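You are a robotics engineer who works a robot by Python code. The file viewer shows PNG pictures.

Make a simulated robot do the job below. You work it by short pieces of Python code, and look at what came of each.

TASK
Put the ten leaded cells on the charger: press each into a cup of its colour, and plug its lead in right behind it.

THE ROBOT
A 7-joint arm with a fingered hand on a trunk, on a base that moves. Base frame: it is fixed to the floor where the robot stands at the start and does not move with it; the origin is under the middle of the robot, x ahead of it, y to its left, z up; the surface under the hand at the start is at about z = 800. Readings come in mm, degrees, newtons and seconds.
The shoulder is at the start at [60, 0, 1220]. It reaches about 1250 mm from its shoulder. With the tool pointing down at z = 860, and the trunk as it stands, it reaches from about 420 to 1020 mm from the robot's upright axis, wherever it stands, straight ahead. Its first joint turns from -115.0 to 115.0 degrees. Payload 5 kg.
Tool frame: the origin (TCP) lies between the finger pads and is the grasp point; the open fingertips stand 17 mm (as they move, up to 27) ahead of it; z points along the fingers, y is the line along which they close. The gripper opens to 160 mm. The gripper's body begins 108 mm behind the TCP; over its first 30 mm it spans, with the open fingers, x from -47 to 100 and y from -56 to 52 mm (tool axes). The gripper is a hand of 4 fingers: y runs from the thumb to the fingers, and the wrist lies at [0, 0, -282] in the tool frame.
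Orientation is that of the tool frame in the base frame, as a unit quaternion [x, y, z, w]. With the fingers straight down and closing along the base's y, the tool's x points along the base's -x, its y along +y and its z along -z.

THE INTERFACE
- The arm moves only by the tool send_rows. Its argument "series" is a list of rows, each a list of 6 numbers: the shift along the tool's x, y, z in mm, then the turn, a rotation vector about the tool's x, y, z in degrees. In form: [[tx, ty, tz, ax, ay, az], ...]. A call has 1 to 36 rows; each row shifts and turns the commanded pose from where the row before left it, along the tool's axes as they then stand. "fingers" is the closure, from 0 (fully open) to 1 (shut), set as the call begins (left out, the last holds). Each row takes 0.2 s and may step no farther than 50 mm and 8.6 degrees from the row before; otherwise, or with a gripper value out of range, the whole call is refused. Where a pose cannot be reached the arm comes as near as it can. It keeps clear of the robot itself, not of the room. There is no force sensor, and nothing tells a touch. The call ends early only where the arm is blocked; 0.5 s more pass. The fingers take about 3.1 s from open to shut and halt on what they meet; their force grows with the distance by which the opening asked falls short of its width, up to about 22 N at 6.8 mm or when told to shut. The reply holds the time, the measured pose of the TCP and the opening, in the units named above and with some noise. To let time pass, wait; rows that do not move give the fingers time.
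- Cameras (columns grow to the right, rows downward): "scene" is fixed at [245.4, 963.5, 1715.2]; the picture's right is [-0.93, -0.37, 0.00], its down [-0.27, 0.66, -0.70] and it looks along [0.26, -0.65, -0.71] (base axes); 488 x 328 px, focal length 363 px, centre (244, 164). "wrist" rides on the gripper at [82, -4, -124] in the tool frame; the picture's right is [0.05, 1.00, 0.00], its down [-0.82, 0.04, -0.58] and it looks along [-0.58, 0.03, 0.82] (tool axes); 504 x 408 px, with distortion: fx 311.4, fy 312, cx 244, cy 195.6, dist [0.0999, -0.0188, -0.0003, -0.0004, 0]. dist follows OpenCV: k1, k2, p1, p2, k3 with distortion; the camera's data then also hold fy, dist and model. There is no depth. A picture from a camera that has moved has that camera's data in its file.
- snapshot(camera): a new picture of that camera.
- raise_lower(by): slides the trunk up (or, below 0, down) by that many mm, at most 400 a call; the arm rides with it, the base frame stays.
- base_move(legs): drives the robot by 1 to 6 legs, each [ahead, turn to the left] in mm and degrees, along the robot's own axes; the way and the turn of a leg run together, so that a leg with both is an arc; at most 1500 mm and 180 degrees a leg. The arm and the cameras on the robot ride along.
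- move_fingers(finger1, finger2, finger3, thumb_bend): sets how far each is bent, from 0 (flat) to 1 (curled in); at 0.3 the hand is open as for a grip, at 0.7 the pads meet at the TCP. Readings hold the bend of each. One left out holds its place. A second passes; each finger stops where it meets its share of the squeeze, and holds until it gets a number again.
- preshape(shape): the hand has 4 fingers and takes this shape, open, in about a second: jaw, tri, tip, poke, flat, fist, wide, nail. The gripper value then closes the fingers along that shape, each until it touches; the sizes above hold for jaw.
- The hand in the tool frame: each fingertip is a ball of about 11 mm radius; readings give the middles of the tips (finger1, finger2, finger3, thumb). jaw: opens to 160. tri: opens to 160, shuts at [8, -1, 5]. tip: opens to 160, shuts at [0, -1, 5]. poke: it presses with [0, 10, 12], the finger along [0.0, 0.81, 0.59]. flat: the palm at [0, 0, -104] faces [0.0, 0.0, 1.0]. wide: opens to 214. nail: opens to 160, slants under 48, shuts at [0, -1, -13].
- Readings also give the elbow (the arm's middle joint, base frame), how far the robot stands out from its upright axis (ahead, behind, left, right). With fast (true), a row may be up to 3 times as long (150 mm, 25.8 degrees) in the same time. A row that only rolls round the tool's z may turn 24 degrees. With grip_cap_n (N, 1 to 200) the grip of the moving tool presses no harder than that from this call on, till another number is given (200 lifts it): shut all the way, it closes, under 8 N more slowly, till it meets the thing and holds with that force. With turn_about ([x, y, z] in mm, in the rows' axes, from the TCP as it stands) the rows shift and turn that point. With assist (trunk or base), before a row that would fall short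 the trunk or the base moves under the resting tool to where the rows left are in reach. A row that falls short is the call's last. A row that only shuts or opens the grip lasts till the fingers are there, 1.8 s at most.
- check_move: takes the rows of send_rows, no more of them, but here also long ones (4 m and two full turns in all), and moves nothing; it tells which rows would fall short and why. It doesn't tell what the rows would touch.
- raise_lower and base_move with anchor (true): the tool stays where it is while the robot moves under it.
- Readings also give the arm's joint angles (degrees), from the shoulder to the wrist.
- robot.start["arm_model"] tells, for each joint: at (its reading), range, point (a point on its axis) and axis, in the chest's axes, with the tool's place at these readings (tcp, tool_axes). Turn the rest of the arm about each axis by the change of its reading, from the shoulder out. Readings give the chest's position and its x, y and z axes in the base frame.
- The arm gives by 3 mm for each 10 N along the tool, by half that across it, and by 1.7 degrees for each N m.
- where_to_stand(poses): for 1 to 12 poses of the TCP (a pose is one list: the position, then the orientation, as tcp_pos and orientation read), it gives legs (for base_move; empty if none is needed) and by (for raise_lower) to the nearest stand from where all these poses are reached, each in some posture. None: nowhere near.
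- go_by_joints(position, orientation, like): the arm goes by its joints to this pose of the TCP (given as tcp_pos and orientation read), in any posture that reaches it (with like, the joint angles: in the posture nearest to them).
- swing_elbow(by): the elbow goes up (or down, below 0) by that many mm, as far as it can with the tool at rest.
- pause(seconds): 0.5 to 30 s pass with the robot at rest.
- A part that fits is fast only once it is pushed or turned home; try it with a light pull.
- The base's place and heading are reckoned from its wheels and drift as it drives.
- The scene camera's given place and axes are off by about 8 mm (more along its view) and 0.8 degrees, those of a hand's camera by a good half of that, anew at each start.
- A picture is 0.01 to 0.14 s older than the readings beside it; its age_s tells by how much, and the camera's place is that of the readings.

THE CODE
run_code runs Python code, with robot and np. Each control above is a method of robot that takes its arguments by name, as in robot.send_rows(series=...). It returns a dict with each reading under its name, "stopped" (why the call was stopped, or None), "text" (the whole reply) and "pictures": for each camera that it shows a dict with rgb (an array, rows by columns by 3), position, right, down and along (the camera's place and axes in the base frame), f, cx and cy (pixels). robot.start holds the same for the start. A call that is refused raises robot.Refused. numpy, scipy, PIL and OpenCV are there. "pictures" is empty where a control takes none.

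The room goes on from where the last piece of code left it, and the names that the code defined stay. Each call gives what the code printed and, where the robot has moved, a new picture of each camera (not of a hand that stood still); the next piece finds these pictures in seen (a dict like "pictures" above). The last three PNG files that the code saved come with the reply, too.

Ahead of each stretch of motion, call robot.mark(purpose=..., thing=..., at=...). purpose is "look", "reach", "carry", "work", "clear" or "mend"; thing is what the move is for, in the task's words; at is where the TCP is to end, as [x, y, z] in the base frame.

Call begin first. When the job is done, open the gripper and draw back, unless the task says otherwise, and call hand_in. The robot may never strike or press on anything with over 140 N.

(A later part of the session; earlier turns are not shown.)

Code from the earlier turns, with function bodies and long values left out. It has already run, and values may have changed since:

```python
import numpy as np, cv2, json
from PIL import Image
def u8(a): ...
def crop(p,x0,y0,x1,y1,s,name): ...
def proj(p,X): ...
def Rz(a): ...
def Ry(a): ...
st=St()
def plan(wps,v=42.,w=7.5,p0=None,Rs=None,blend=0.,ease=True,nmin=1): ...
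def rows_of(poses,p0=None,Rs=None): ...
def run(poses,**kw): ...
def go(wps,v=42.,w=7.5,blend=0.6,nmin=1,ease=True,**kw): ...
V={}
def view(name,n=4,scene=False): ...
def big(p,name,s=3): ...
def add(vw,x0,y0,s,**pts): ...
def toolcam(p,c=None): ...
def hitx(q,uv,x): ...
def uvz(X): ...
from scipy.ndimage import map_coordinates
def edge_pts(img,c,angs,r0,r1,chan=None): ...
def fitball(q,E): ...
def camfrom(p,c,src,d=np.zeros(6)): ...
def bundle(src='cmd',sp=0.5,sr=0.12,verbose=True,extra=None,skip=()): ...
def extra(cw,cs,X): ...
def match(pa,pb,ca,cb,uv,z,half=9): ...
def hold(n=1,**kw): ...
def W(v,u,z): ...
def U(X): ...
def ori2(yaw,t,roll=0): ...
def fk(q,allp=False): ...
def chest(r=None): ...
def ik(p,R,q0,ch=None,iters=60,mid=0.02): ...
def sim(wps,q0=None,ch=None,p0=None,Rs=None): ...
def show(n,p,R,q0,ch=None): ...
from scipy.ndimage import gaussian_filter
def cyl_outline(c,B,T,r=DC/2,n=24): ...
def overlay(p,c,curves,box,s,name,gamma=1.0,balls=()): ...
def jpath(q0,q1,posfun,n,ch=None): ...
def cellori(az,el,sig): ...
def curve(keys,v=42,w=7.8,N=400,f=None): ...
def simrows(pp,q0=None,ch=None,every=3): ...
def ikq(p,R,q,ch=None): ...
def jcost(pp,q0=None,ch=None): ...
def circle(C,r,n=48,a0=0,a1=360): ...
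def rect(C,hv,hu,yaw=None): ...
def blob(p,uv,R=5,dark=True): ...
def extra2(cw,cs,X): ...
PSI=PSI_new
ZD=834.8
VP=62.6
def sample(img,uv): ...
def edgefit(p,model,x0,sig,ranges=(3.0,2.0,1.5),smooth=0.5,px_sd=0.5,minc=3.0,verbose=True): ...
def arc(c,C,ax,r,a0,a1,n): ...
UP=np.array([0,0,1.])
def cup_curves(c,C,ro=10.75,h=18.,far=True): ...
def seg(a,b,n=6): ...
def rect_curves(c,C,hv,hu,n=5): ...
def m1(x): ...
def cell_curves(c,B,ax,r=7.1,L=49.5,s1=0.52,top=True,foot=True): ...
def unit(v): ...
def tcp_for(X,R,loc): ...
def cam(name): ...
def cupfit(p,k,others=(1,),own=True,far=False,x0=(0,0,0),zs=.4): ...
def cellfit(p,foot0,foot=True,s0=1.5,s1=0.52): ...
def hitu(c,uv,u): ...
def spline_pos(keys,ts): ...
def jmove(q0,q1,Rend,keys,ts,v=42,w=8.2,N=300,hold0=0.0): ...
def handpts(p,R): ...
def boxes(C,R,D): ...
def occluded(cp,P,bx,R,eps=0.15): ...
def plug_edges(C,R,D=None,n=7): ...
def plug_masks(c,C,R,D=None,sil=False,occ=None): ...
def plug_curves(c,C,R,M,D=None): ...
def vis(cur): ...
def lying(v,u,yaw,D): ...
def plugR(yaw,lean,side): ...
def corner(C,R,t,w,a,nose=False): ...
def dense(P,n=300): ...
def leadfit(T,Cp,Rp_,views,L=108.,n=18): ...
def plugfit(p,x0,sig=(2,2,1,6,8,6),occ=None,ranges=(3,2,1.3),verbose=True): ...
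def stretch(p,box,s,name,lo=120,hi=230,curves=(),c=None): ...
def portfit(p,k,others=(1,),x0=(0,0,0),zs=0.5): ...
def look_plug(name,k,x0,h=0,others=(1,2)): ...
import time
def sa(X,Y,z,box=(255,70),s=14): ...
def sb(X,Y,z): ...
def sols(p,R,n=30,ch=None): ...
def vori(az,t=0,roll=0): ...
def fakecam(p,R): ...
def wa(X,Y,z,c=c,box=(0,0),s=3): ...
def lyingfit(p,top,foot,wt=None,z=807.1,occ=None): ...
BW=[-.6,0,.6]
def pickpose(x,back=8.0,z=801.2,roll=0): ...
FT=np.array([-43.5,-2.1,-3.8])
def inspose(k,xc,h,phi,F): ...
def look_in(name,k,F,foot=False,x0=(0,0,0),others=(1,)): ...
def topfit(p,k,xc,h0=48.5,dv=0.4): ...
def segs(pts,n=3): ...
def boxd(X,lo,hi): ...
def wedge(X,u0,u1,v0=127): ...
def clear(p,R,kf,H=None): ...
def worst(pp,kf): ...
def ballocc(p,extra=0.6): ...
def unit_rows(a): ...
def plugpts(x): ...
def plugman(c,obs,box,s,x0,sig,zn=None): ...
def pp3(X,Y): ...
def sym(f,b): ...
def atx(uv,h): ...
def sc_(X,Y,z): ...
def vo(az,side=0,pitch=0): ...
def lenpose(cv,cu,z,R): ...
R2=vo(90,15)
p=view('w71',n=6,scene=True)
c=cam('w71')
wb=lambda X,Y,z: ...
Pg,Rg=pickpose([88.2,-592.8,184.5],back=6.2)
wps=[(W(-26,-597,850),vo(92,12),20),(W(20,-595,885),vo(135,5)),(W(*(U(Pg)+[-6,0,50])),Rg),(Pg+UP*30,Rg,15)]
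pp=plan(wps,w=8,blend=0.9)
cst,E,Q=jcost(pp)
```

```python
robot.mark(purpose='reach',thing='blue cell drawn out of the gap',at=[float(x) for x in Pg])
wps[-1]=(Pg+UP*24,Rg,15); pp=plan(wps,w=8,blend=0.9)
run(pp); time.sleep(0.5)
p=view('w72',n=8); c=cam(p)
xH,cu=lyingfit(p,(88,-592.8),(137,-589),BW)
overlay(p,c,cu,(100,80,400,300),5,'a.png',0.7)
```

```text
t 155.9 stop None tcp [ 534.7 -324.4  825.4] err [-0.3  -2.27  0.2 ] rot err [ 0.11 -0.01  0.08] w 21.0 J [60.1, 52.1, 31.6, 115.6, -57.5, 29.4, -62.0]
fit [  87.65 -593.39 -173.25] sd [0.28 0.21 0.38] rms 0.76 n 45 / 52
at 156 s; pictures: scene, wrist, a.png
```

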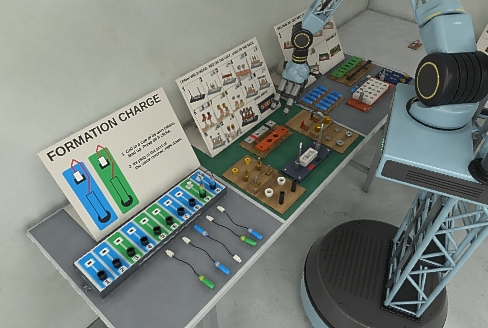

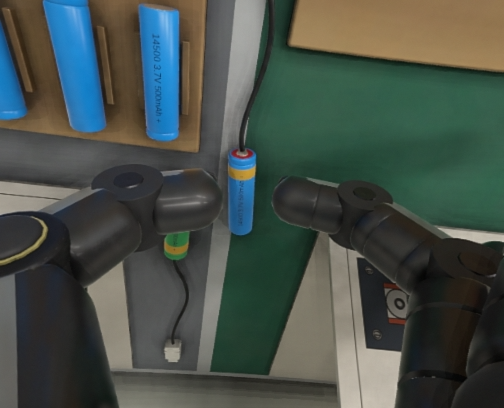

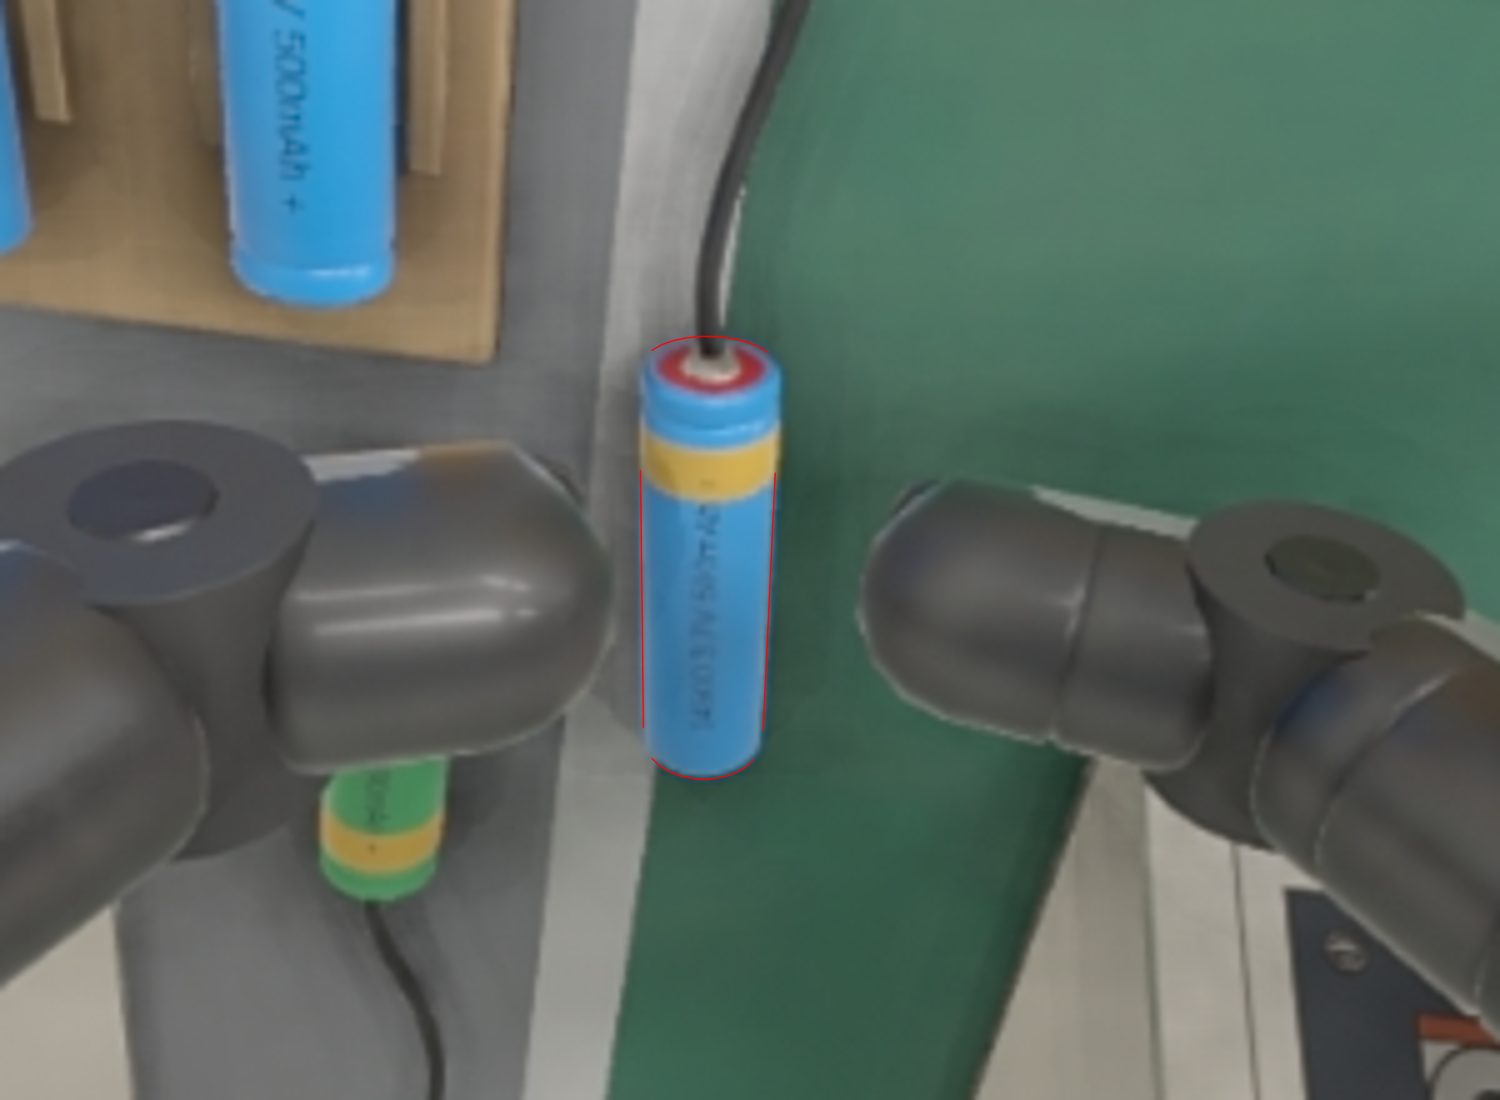

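```python
wb=lambda X,Y,z: wa(X,Y,z,c,(100,80),5)
print('tray corner',wb(492,362,805),wb(492,362,806),'plain end',wb(312,304,820),wb(235,262,813),wb(392,262,813),'G1 top',wb(380,898,814))
print('board2',wa(325,235,800,c,(0,0),1),'tray2',wa(287,45,806,c,(0,0),1),wa(503,71,806,c,(0,0),1))
Pg,Rg=pickpose([xH[0],xH[1],186],back=7.0)
for n,l in (('thumb ball',[0,-23,-14]),('closed',[0,-17.5,-14]),('hub',[0,-45,-23]),('f3',[-30,124,-14]),('f1',[30,124,-14]),('f3 crept',[-30,105,0]),('f1 crept',[30,105,0])): print(n,U(Pg+Rg@np.array(l)))
```

```text
tray corner [  91.2 -615.2  805. ] [  90.6 -615.1  806. ] plain end [  79.7 -629.9  820. ] [  80.  -638.1  813. ] [  78.  -624.1  813. ] G1 top [ 161.  -623.9  814. ]
board2 [ 142.1 -532.5  800. ] tray2 [  37.3 -581.3  806. ] [  37.1 -490.   806. ]
thumb ball [  96.77 -613.25  815.2 ]
closed [  96.2  -607.78  815.2 ]
hub [  99.07 -635.13  824.2 ]
f3 [ 111.24 -463.92  815.2 ]
f1 [  51.57 -470.19  815.2 ]
f3 crept [ 113.23 -482.81  801.2 ]
f1 crept [  53.56 -489.09  801.2 ]
at 156 s; pictures: none, as the robot has not moved
```

```python
Pg,Rg=pickpose([xH[0],xH[1],186.8],back=6.8); Rg=vo(189.5)
go([(Pg+UP*6,Rg,12),(Pg,Rg,6)],ease=False)
r=hold(1,fingers=1.0,grip_cap_n=5)
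assert r['width']>4
robot.mark(purpose='carry',thing='blue cell to cup 8',at=[float(v) for v in W(0,92,878)])
go([(Pg+UP*24,Rg)],v=8,ease=False); time.sleep(0.4)
p=view('w73',n=6); y,ce=cellfit(p,FT,foot=True); overlay(p,cam(p),ce,(100,80,400,300),5,'a.png',0.7); print(st.last['fingertips'])
```

```text
t 156.9 stop None tcp [ 534.9 -324.6  801.3] err [ 0.06 -2.23  0.1 ] rot err [-0.21  0.25 -0.21] w 21.3 J [59.2, 54.5, 30.4, 114.7, -60.2, 28.4, -65.0]
t 158.4 stop None tcp [ 534.7 -324.1  802. ] err [-0.14 -1.73  0.8 ] rot err [-0.34  0.03 -0.1 ] w 5.6 J [59.6, 54.6, 30.8, 114.6, -59.8, 28.6, -65.5]
t 159.5 stop None tcp [ 535.6 -325.4  826.2] err [ 0.76 -3.03  1.  ] rot err [-0.11  0.12 -0.21] w 5.5 J [61.1, 52.5, 32.8, 115.4, -58.3, 30.4, -66.7]
fit [-43.01  -3.46  -3.55   0.03  -0.01] sd [0.41 0.08 0.36 0.   0.01] rms 0.23 n 66 / 68
[[30.2, 101.7, 2.0], [0.2, 12.2, -11.2], [-30.3, 106.1, -0.5], [0.4, -17.2, -14.5]]
at 159 s; pictures: scene, wrist, a.png
```

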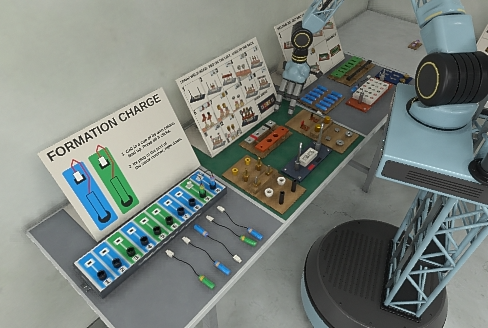

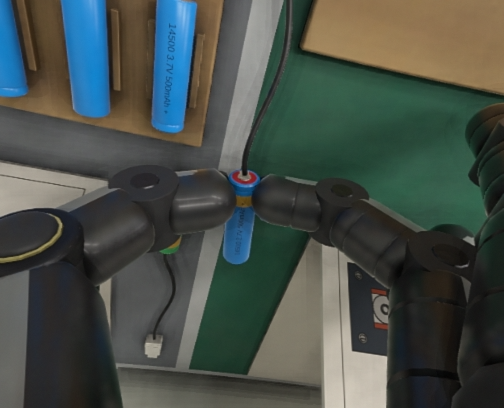

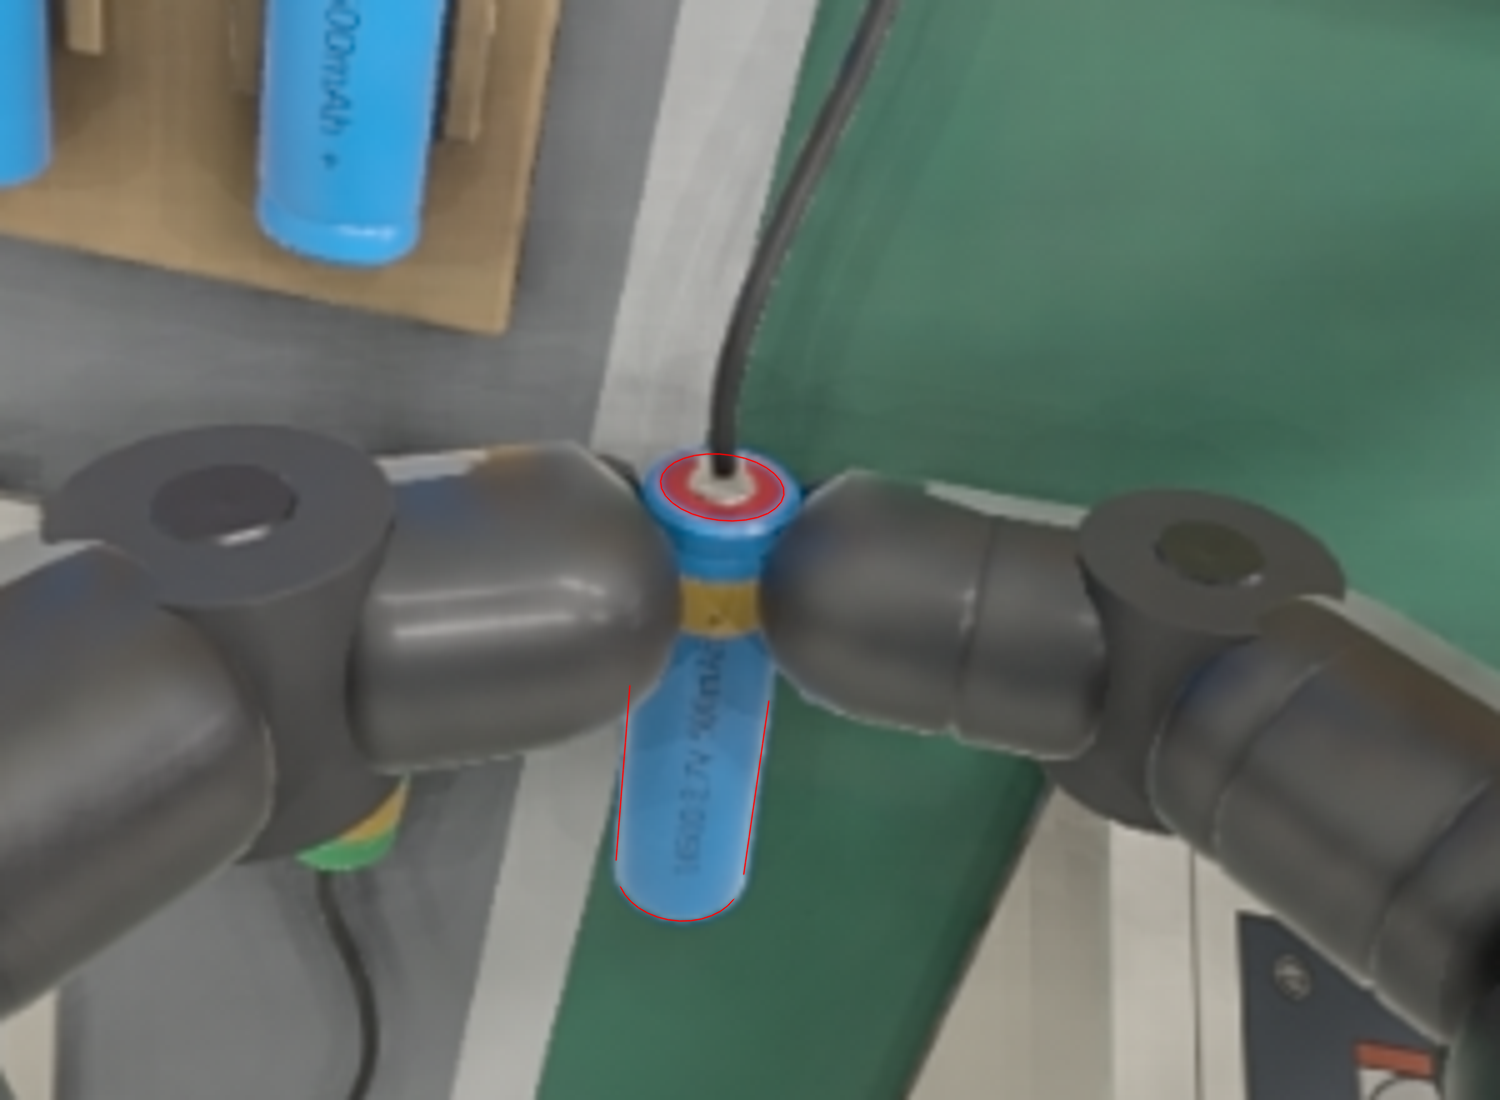

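```python
FT=y[:3].copy(); AX=unit([1,y[3],y[4]])
a=U(st.p)
keys=[[*a,189.5,0,0],[60,-595,905,192,2,-3],[35,-560,985,222,8,-14],[15,-400,1030,285,22,-26],[0,-150,1035,338,55,-27],[-4,70,995,368,86,-27],[0,90,935,370,90,-27]]
pp=curve(keys,v=45,w=8.0); cst,E,Q=jcost(pp); print(len(pp),cst,E,Q.min(0).round(),Q.max(0).round())
for (a_,R_),q in zip(pp[::2],Q[1::2]): print(np.round(U(a_)),np.round(q))
print(np.round(Q[-1]),worst(pp[2:],1))
print(robot.check_move(series=rows_of(pp))['text'])
```

```text
30 2075.0210137936892 0.02179196498299442 [ -37.   45.   22.   98. -105.   30. -129.] [ 77.  71.  61. 119. -41. 109. -67.]
[  87. -592.  841.] [ 63.  51.  34. 117. -57.  31. -68.]
[  54. -593.  923.] [ 73.  45.  45. 119. -47.  41. -83.]
[  41. -577.  965.] [ 77.  46.  53. 117. -42.  52. -99.]
[  34. -555.  988.] [  76.   48.   57.  115.  -41.   62. -111.]
[  27. -525. 1005.] [  71.   49.   59.  114.  -42.   70. -119.]
[  23. -486. 1018.] [  64.   49.   60.  113.  -44.   77. -124.]
[  18. -440. 1026.] [  56.   50.   61.  114.  -48.   83. -128.]
[  14. -390. 1030.] [  46.   50.   61.  116.  -53.   86. -129.]
[  10. -333. 1032.] [  35.   50.   60.  117.  -59.   90. -128.]
[   5. -271. 1034.] [  23.   50.   57.  118.  -65.   93. -125.]
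[   2. -203. 1035.] [  10.   51.   53.  118.  -72.   97. -122.]
[  -1. -131. 1035.] [  -3.   52.   48.  117.  -80.  101. -119.]
[  -2.  -51. 1028.] [ -15.   55.   41.  114.  -89.  105. -116.]
[  -4.   32. 1012.] [ -27.   60.   33.  109.  -99.  107. -113.]
[ -1.  87. 952.] [ -36.   69.   24.  100. -105.  108. -108.]
[ -37.   71.   22.   98. -105.  107. -106.] {'sign': (171, 27), 'b2': (119, 7), 'b3': (110, 0), 'leads': (14, 27), 'cups': (56, 27), 'deck': (62, 27), 'table': (85, 27), 'posts': (119, 19)}
every row is in reach
fingertips at the last pose, as now bent (base frame): [[601.0, 268.0, 966.0], [642.0, 348.0, 936.0], [596.0, 266.0, 906.0], [656.0, 374.0, 936.0]]
at 159 s; pictures: scene, wrist
```

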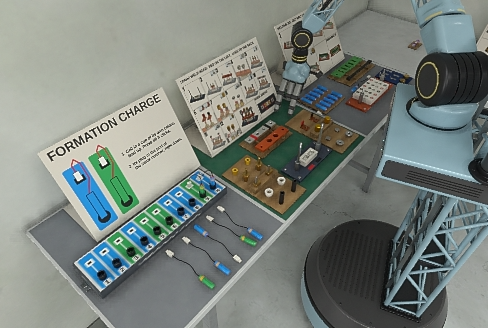

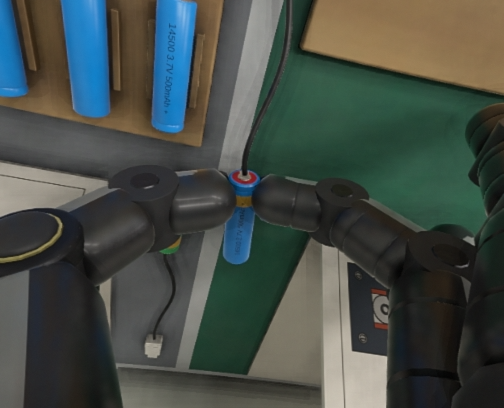

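```python
run(pp); time.sleep(1.0)
p=view('w74',n=4,scene=True); c=cam(p)
xc,cu=cupfit(p,2,others=(1,),far=True,zs=1.5,x0=(1,1.7,-1)); y,ce=cellfit(p,FT,foot=True)
overlay(p,c,cu+ce,(120,100,380,370),4,'a.png',0.7); crop(p['scene'],150,140,230,220,12,'b.png')
print(U(st.p+st.R@y[:3])-xc-[0,92,ZD])
```

```text
t 166.1 stop None tcp [657.5 351.6 935. ] err [ 0.91 -1.94  0.  ] rot err [-0.14  0.05 -0.15] w 4.8 J [-36.6, 70.8, 22.6, 98.4, -105.3, 108.1, -106.7]
fit [ 0.81  2.2  -1.36] sd [0.19 0.05 0.28] rms 0.34 n 110 / 112
fit [-43.61  -3.35  -2.67   0.03   0.  ] sd [0.47 0.1  0.52 0.   0.01] rms 0.36 n 55 / 68
[-2.39 -0.21 57.95]
at 166 s; pictures: scene, wrist, a.png, b.png
```

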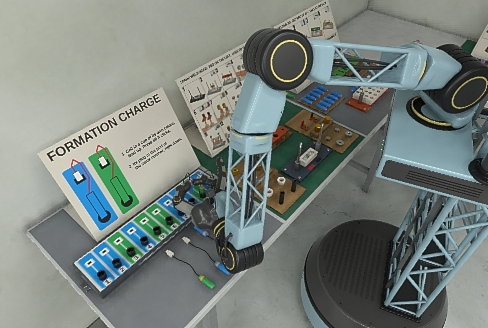

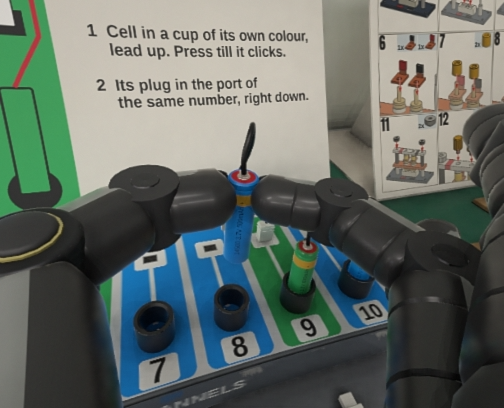

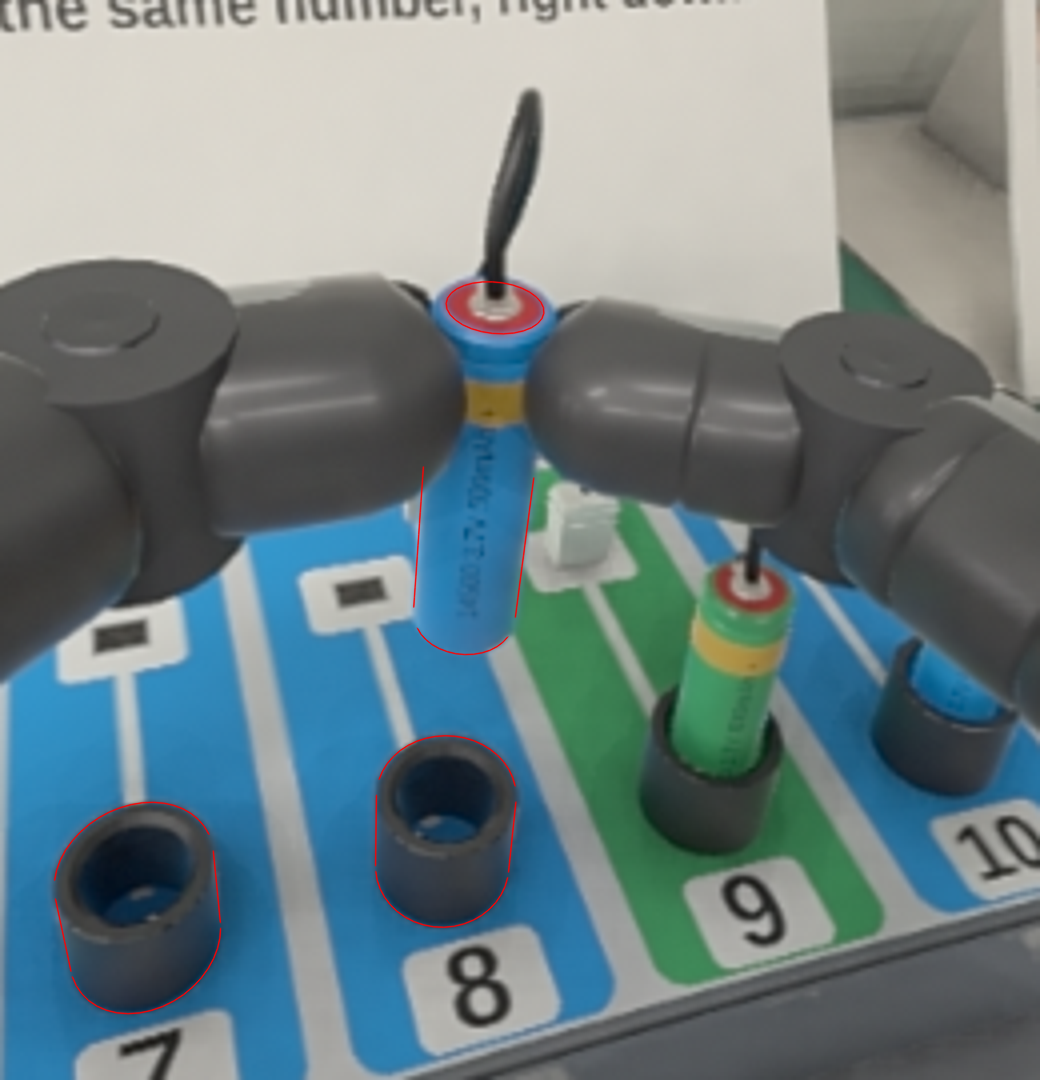

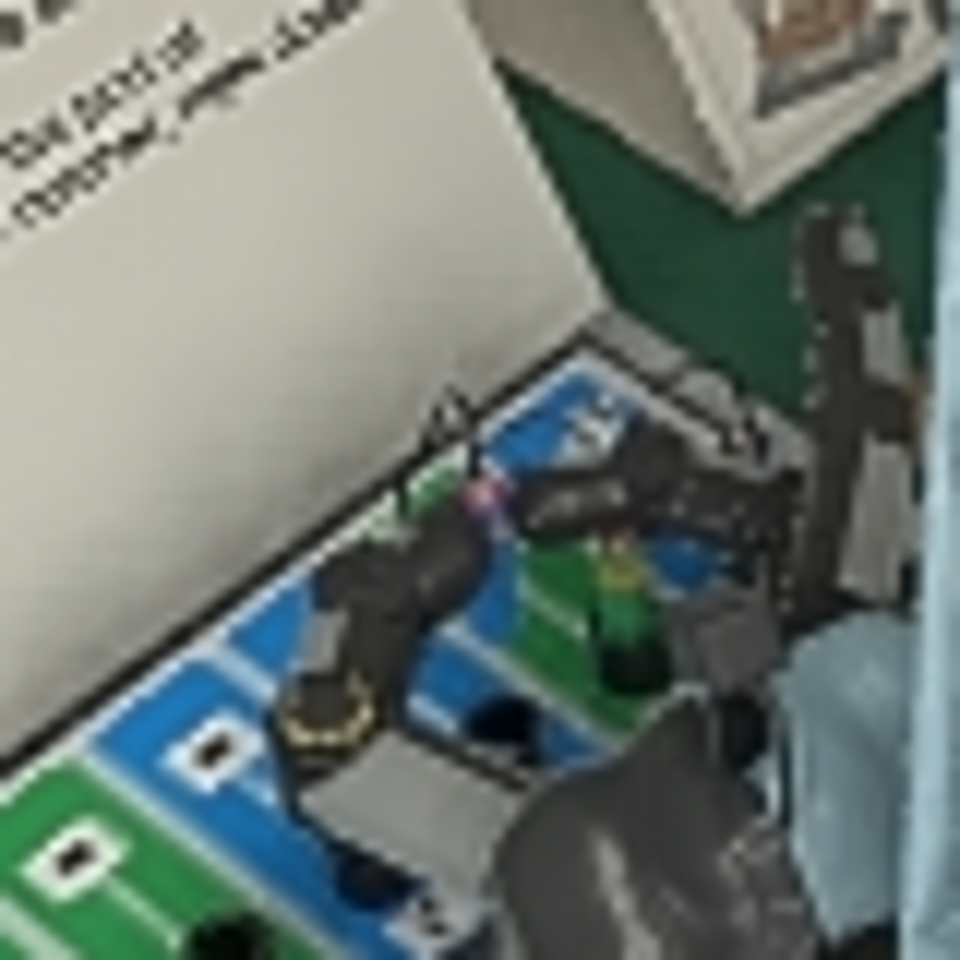

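```python
def inspose(k,xc,h,phi,F,ty=0.,tz=0.):
    R=ori2(PSI-phi,90)@Rz(-np.degrees(ty))@Ry(np.degrees(tz)); return tcp_for(W(*(xc+[0,46*k,ZD+h])),R,F),R
FT=np.array([-43.2,-3.4,-3.4]); TY=0.03
P1,R1=inspose(2,xc,36,15,FT,TY); P2,_=inspose(2,xc,20.5,15,FT,TY); print(R1@unit([1,TY,0]))
go([(P1,R1,20),(P2,R1,9)],w=6); time.sleep(0.6)
xc2,y=look_in('w75',2,FT,x0=xc); print(st.last['fingertips'])
```

```text
[0. 0. 1.]
t 167.9 stop None tcp [661.8 351.5 896.4] err [ 1.44 -2.16 -0.82] rot err [-0.04  0.    0.28] w 4.8 J [-45.1, 72.1, 11.2, 96.8, -100.3, 98.7, -104.5]
fit [-0.64  2.11 -1.2 ] sd [0.19 0.05 0.24] rms 0.4 n 91 / 92
fit [-43.69  -3.41  -3.     0.03   0.01] sd [0.43 0.11 0.67 0.   0.01] rms 0.37 n 46 / 54
foot rel deck [ 1.84 -0.03 19.85] with F [ 1.45  0.09 20.34]
[[30.0, 100.2, 2.0], [-0.4, 11.9, -12.5], [-30.1, 100.9, 2.4], [0.4, -17.2, -14.5]]
at 168 s; pictures: scene, wrist, a.png
```

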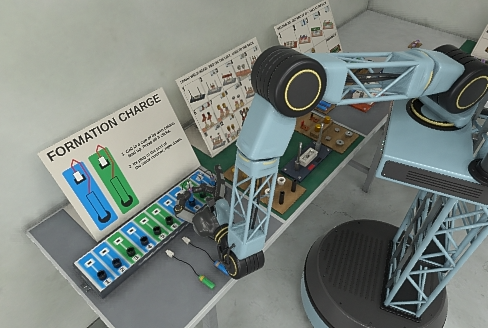

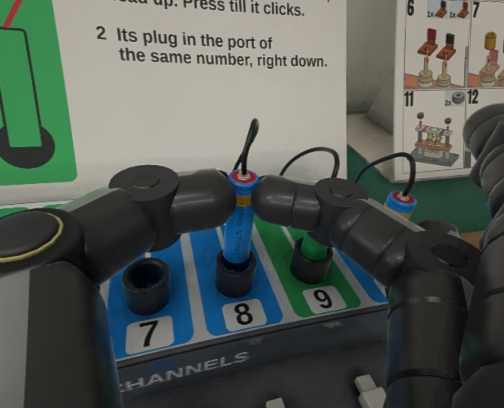

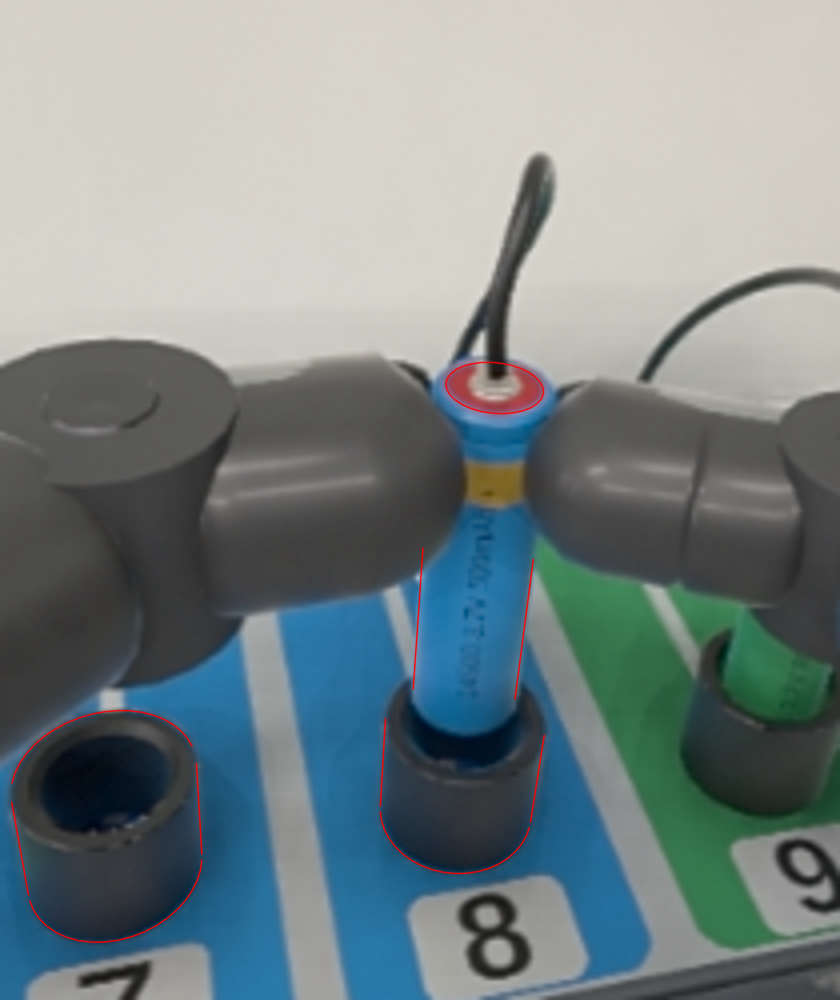

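```python
P_a,R_a=inspose(2,xc2,18.5,15,FT,TY); P_b,_=inspose(2,xc2,13,15,FT,TY)
xm=xc2+[0.6,0,0]
P_c,R_c=inspose(2,xm,8.5,20,FT,TY); P_d,_=inspose(2,xm,-5.0,20,FT,TY)
robot.mark(purpose='work',thing='press the blue cell into cup 8',at=[float(v) for v in P_d])
run([(P_a,R_a),(P_b,R_a),(P_c,R_c)])
run([(P_c,R_c)]*2+plan([(P_d,R_c)],v=3.5,ease=False),fingers=1.0,grip_cap_n=25); time.sleep(0.5)
def look_seat(name,k,x0):
    p=view(name,n=6); c=cam(p)
    x,cu=cupfit(p,k,others=(),zs=1,x0=x0)
    a,ca=topfit(p,k,x); b,cb=topfit(p,k-1,x)
    overlay(p,c,cu+ca+cb,(200,120,380,290),6,'a.png',0.7); print('top vs neighbour',a[2]-b[2],st.last['fingertips']); return x
xc3=look_seat('w76',2,xm+[0,0,-3])
```

```text
t 169.1 stop None tcp [660.2 352.1 885.2] err [ 0.99 -1.6  -0.19] rot err [-0.14 -0.06 -0.1 ] w 4.7 J [-46.2, 73.9, 10.4, 92.1, -95.0, 99.0, -106.6]
t 170.5 stop None tcp [660.6 351.9 875.8] err [ 1.39 -1.8   3.91] rot err [-0.32  0.11  0.13] w 3.2 J [-46.4, 75.0, 10.1, 91.0, -95.0, 98.9, -106.3]
fit [-0.29  1.58 -5.28] sd [0.81 0.36 1.02] rms 0.6 n 34 / 36
fit [ 0.25  0.54 49.2 ] sd [0.47 0.22 0.32] rms 0.25 n 32 / 32
fit [ 0.47  0.12 50.21] sd [0.64 0.57 0.44] rms 0.4 n 31 / 32
top vs neighbour -1.013670589139359 [[30.1, 94.7, 4.0], [-0.5, 12.0, -10.8], [-29.2, 94.1, 3.9], [-0.2, -16.8, -13.1]]
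at 171 s; pictures: scene, wrist, a.png
```

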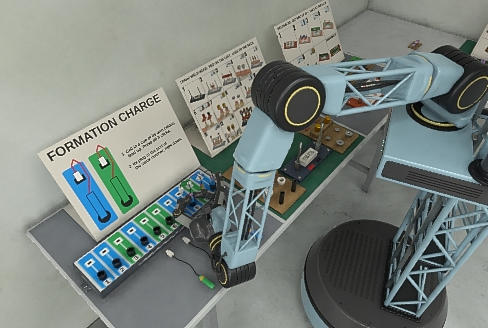

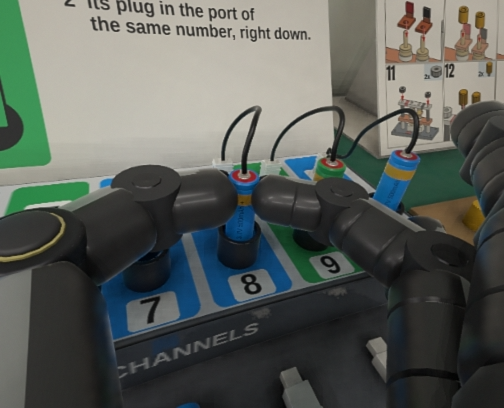

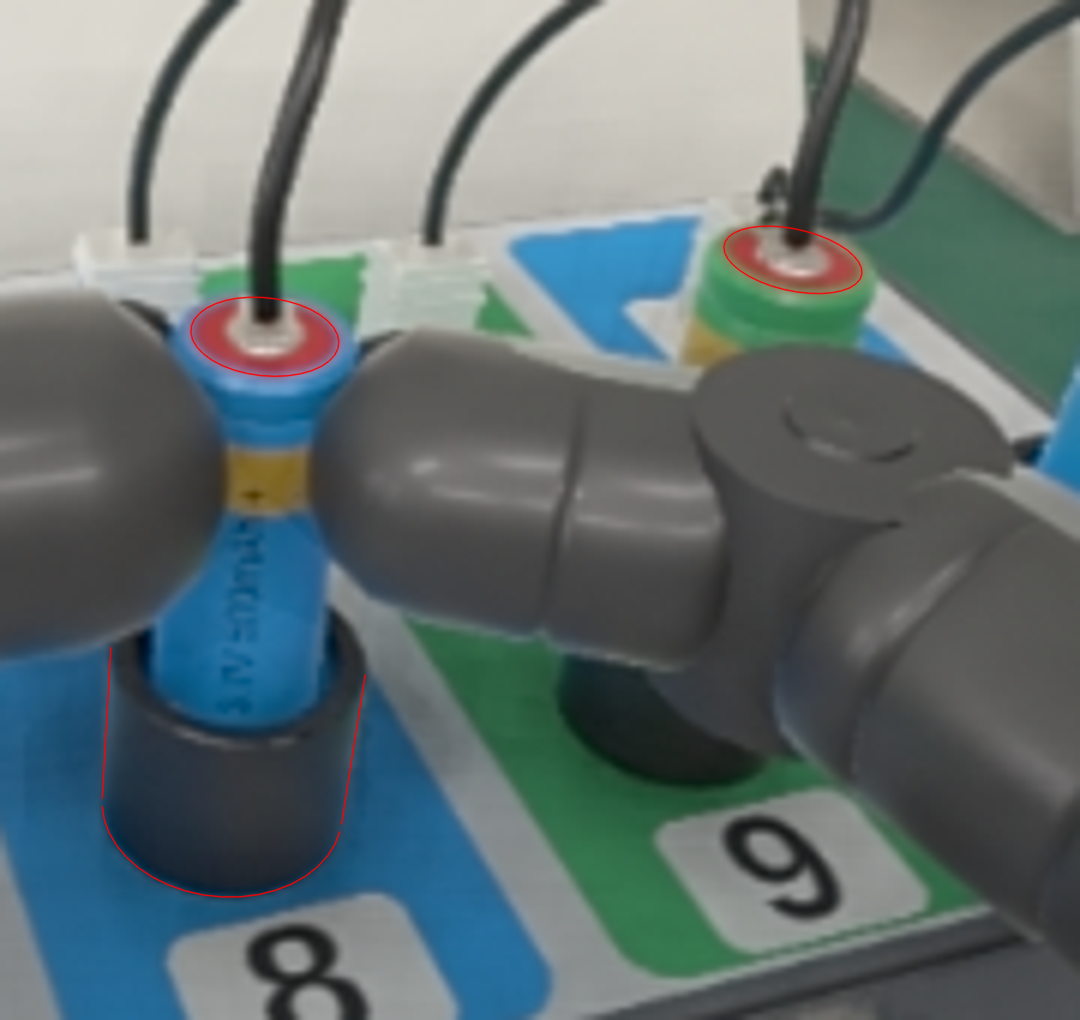

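```python
tgt=st.p.copy(); tgt[2]=877.6
robot.mark(purpose='work',thing='light pull on the blue cell in cup 8',at=[float(x) for x in tgt])
go([(tgt,st.R)],v=3.5,ease=False); time.sleep(0.5)
xc4=look_seat('w77',2,xm+[0,0,0.5])
def strip(names,box=(205,150,275,275),s=7,g=0.7,name='b.png'):
    ims=[u8(255*(np.clip(V[n]['rgb'],0,255)/255)**g)[box[1]:box[3],box[0]:box[2]] for n in names]; a=np.hstack(ims)
    Image.fromarray(a).resize((a.shape[1]*s,a.shape[0]*s),Image.BICUBIC).save(name)
strip(['w76','w77','w53'])
```

```text
t 171.1 stop None tcp [660.3 351.8 876. ] err [ 1.09 -1.9  -1.6 ] rot err [-0.29 -0.11  0.05] w 3.1 J [-46.4, 74.7, 10.1, 91.5, -94.9, 98.7, -106.3]
fit [ 1.04  1.23 -0.94] sd [0.62 0.28 0.78] rms 0.45 n 34 / 36
fit [ 0.12  0.43 49.68] sd [0.4  0.19 0.28] rms 0.18 n 32 / 32
fit [ 0.29 -0.36 50.73] sd [0.5  0.44 0.34] rms 0.35 n 32 / 32
top vs neighbour -1.0499333155822157 [[30.1, 94.7, 4.0], [-0.5, 12.0, -10.8], [-29.2, 94.1, 3.9], [-0.2, -16.8, -13.1]]
at 171 s; pictures: scene, wrist, a.png, b.png
```

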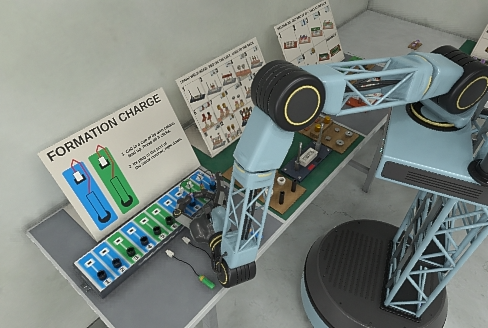

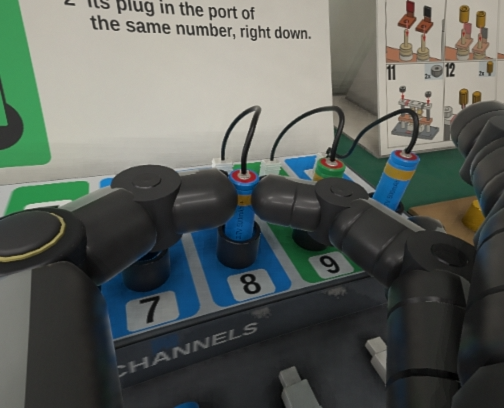

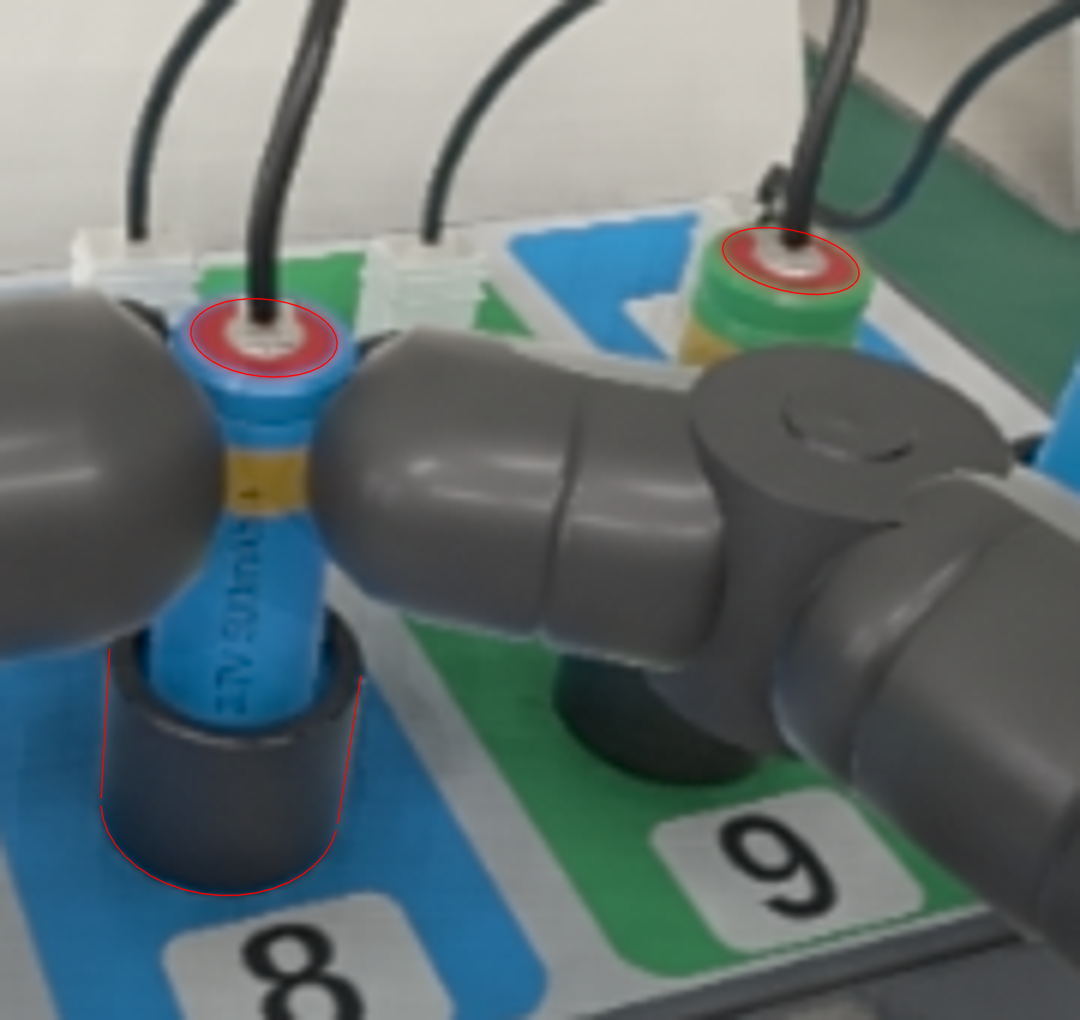

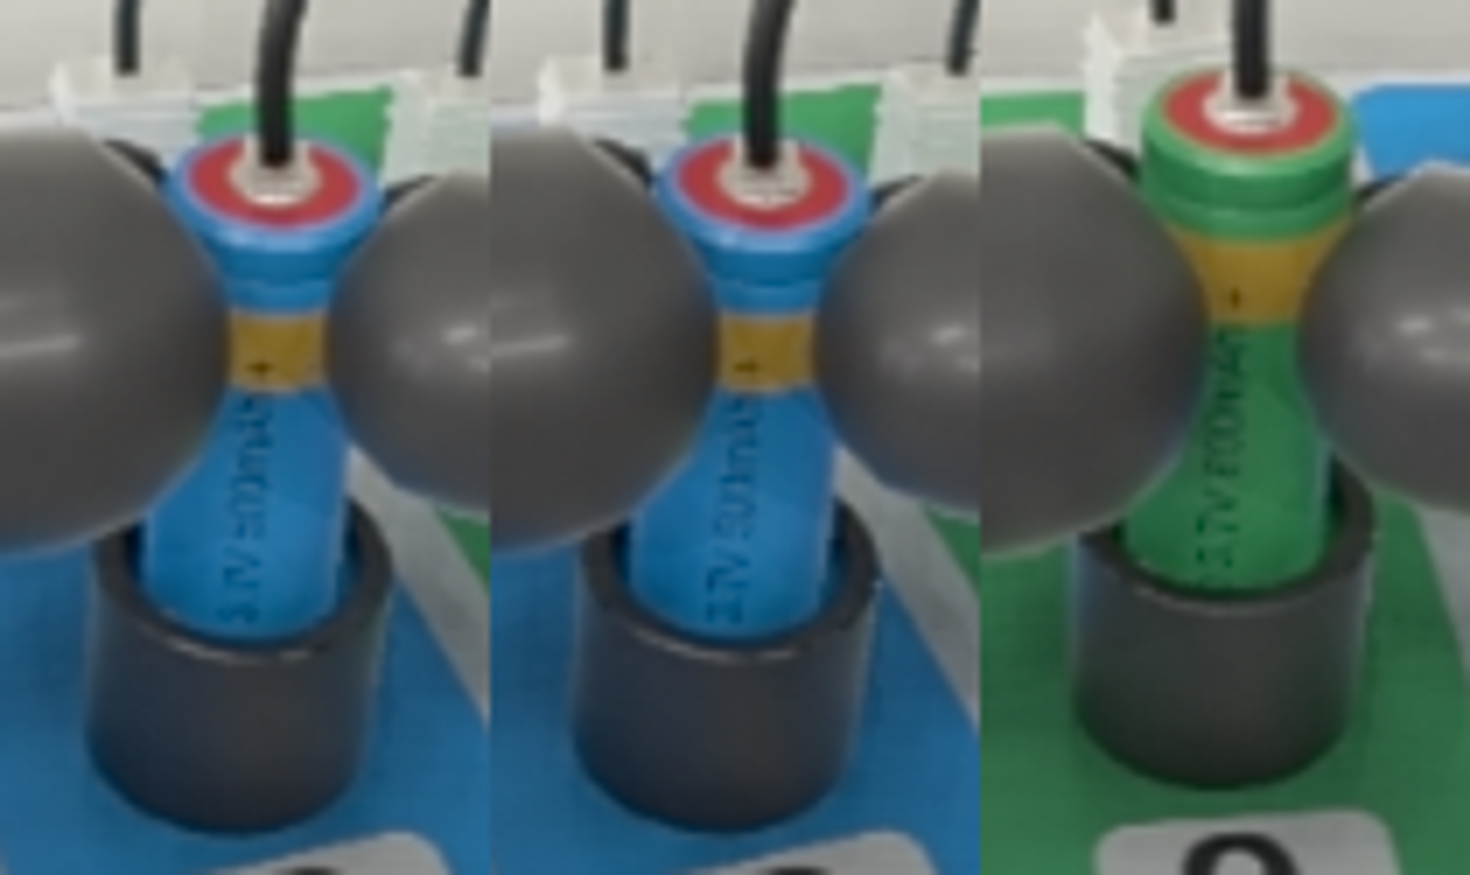

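```python
def to_plug(k,dz=1.2,du=-4,yaw=6,qh=None,doit=True,name=None):
    q0=np.array(st.last['joint angles'])
    Rend=plugR(yaw,0,-2); Pend=W(60,46*k+du,932)
    q1,e,er,_=ik(Pend,Rend,[q0[0]+35,45,20,97,-23,41,-30] if qh is None else qh,iters=120)
    P0=st.p-UP*dz
    keys=[P0,P0-st.R[:,2]*24+UP*22,W(-25,46*k+10,962),W(25,46*k+5,970),Pend]
    pp=jmove(q0,q1,Rend,keys,[0,.1,.35,.7,1],hold0=0.08); cst,E,Q=jcost(pp); print(len(pp),round(cst),round(E,2),np.round(q1),np.round(Q[-1]),worst(pp[1:],k))
    assert E<1 and 'every row is in reach' in robot.check_move(series=rows_of(pp))['text']
    if not doit: return pp
    robot.mark(purpose='clear',thing='cell in cup %d'%(10-k),at=[float(x) for x in keys[1]])
    run([(P0,st.R)]*5,fingers=0.86,grip_cap_n=5)
    assert st.last['width']>19
    robot.mark(purpose='reach',thing='plug of the cell in cup %d'%(10-k),at=[float(x) for x in W(VP,46*k,853)])
    run(pp); time.sleep(0.5)
    p=view(name,n=8,scene=True); return p
p=to_plug(2,name='w78'); c=cam(p)
xp,cu=portfit(p,2,(1,2,3),x0=(-0.5,2.2,0),zs=1.5)
stretch(p,(100,80,300,160),7,'a.png',20,230,curves=[rect(W(*(xp+[VP,92,ZD])),3.3,4.85)],c=c)
```

```text
23 840 0.01 [-11.  48.  23.  93. -23.  42. -35.] [-11.  48.  22.  93. -22.  42. -35.] {'sign': (106, 21), 'b2': (186, 21), 'b3': (676, 21), 'leads': (16, 21), 'cups': (41, 0), 'deck': (53, 0), 'table': (59, 0), 'posts': (244, 0)}
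t 172.6 stop None tcp [660.4 352.  875.8] err [ 1.19 -1.7  -0.6 ] rot err [-0.22 -0.03 -0.18] w 22.4 J [-46.5, 74.9, 10.0, 91.3, -94.9, 98.7, -106.4]
t 177.7 stop None tcp [714.3 331.6 932.8] err [ 1.3  -1.41  0.8 ] rot err [-0.2  -0.11  0.08] w 22.5 J [-8.5, 49.5, 25.9, 92.6, -26.6, 42.8, -32.0]
fit [-2.05  1.49 -0.9 ] sd [0.14 0.17 0.33] rms 0.36 n 116 / 120
at 178 s; pictures: scene, wrist, a.png
```

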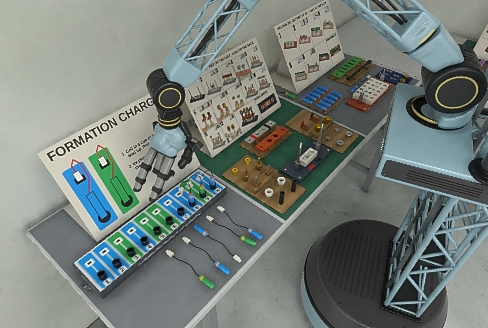

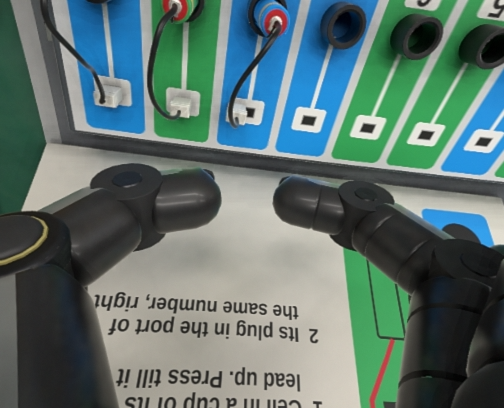

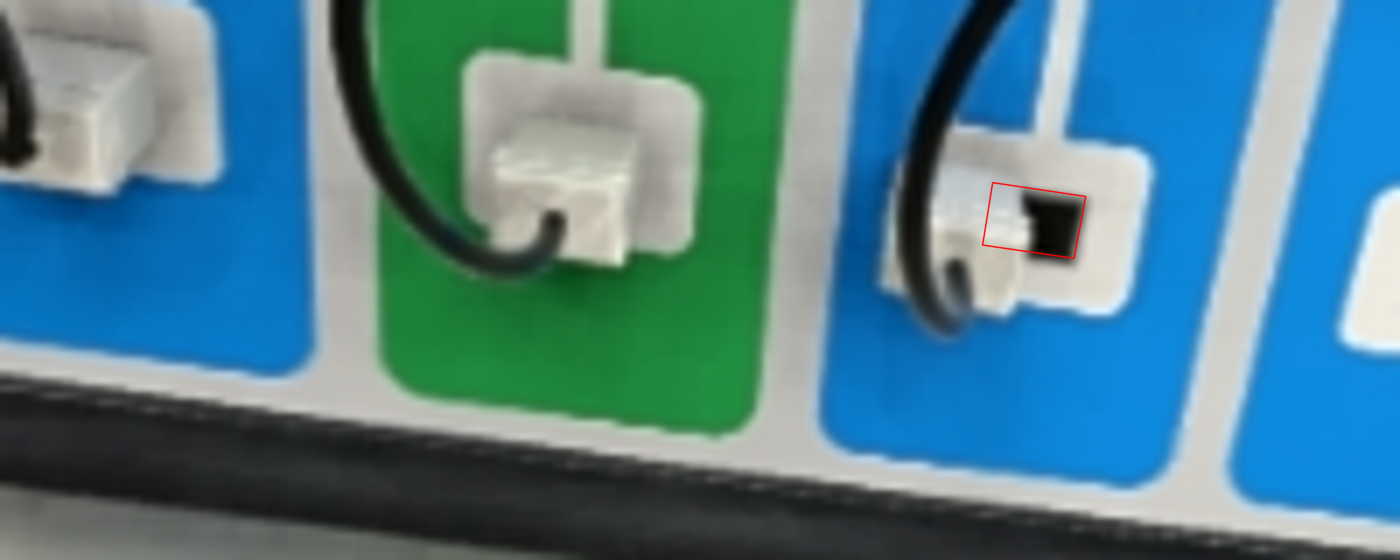

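```python
def darkocc(p,thr=70):
    c=cam(p); from scipy.ndimage import minimum_filter
    mx=minimum_filter(p['rgb'].max(2),size=3)
    return lambda X: map_coordinates(mx,proj(c,X)[:,::-1].T,order=1)<thr
def plugsearch(p,k,xp,z=23.7,dv=(-8,8),du=(-16,8),yaws=(-12,-4,4,12,20),occ=None):
    c=cam(p); g=gaussian_filter(p['rgb'],(0.6,0.6,0)); wh=g.min(2)
    best=[]
    for a in np.arange(dv[0],dv[1]+.1,1.):
        for b in np.arange(du[0],du[1]+.1,1.):
            C=W(*(xp+[VP+a,46*k+b,ZD+z])); best.append((map_coordinates(wh,proj(c,np.vstack([rect(C,2.6,5),rect(C-UP*16,2.6,5)[[2,3]]]))[:,::-1].T,order=1).mean(),a,b))
    return max(best)
occ=darkocc(p)
y,pc=plugfit(p,[*(xp+[VP-1.5,92-7,ZD+23.7]),0,0,0],sig=(2,2,.5,6,3,3),occ=occ)
print('plug rel port',y[:3]-xp-[VP,92,ZD])
y9,pc9=plugfit(p,[*(xp+[VP,46,ZD+17]),0,0,0],sig=(.5,1,2,6,3,3),occ=occ); print(y9[:3]-xp-[VP,46,ZD])
y10,pc10=plugfit(p,[*(xp+[VP,0,ZD+17]),0,0,0],sig=(.5,1,2,6,3,3),occ=occ); print(y10[:3]-xp-[VP,0,ZD])
stretch(p,(85,70,275,135),8,'a.png',20,230,curves=pc+pc9+pc10,c=c); stretch(p,(215,90,275,140),16,'b.png',60,240,curves=pc,c=c)
```

```text
fit [ 57.9   86.28 857.51  -2.21  -1.15  -4.92] sd [0.23 0.3  0.5  2.47 0.77 1.13] rms 0.57 n 29 / 34
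plug rel port [-2.64 -7.21 23.61]
fit [ 61.21  47.35 851.55  -1.14  -1.59   3.2 ] sd [0.41 0.19 1.07 1.55 0.75 0.74] rms 0.49 n 47 / 55
[ 0.66 -0.13 17.65]
fit [ 61.06   1.5  853.24  -0.18   0.45   0.11] sd [0.39 0.35 0.95 1.2  0.65 0.7 ] rms 0.5 n 53 / 72
[ 0.51  0.01 19.34]
at 178 s; pictures: a.png, b.png
```

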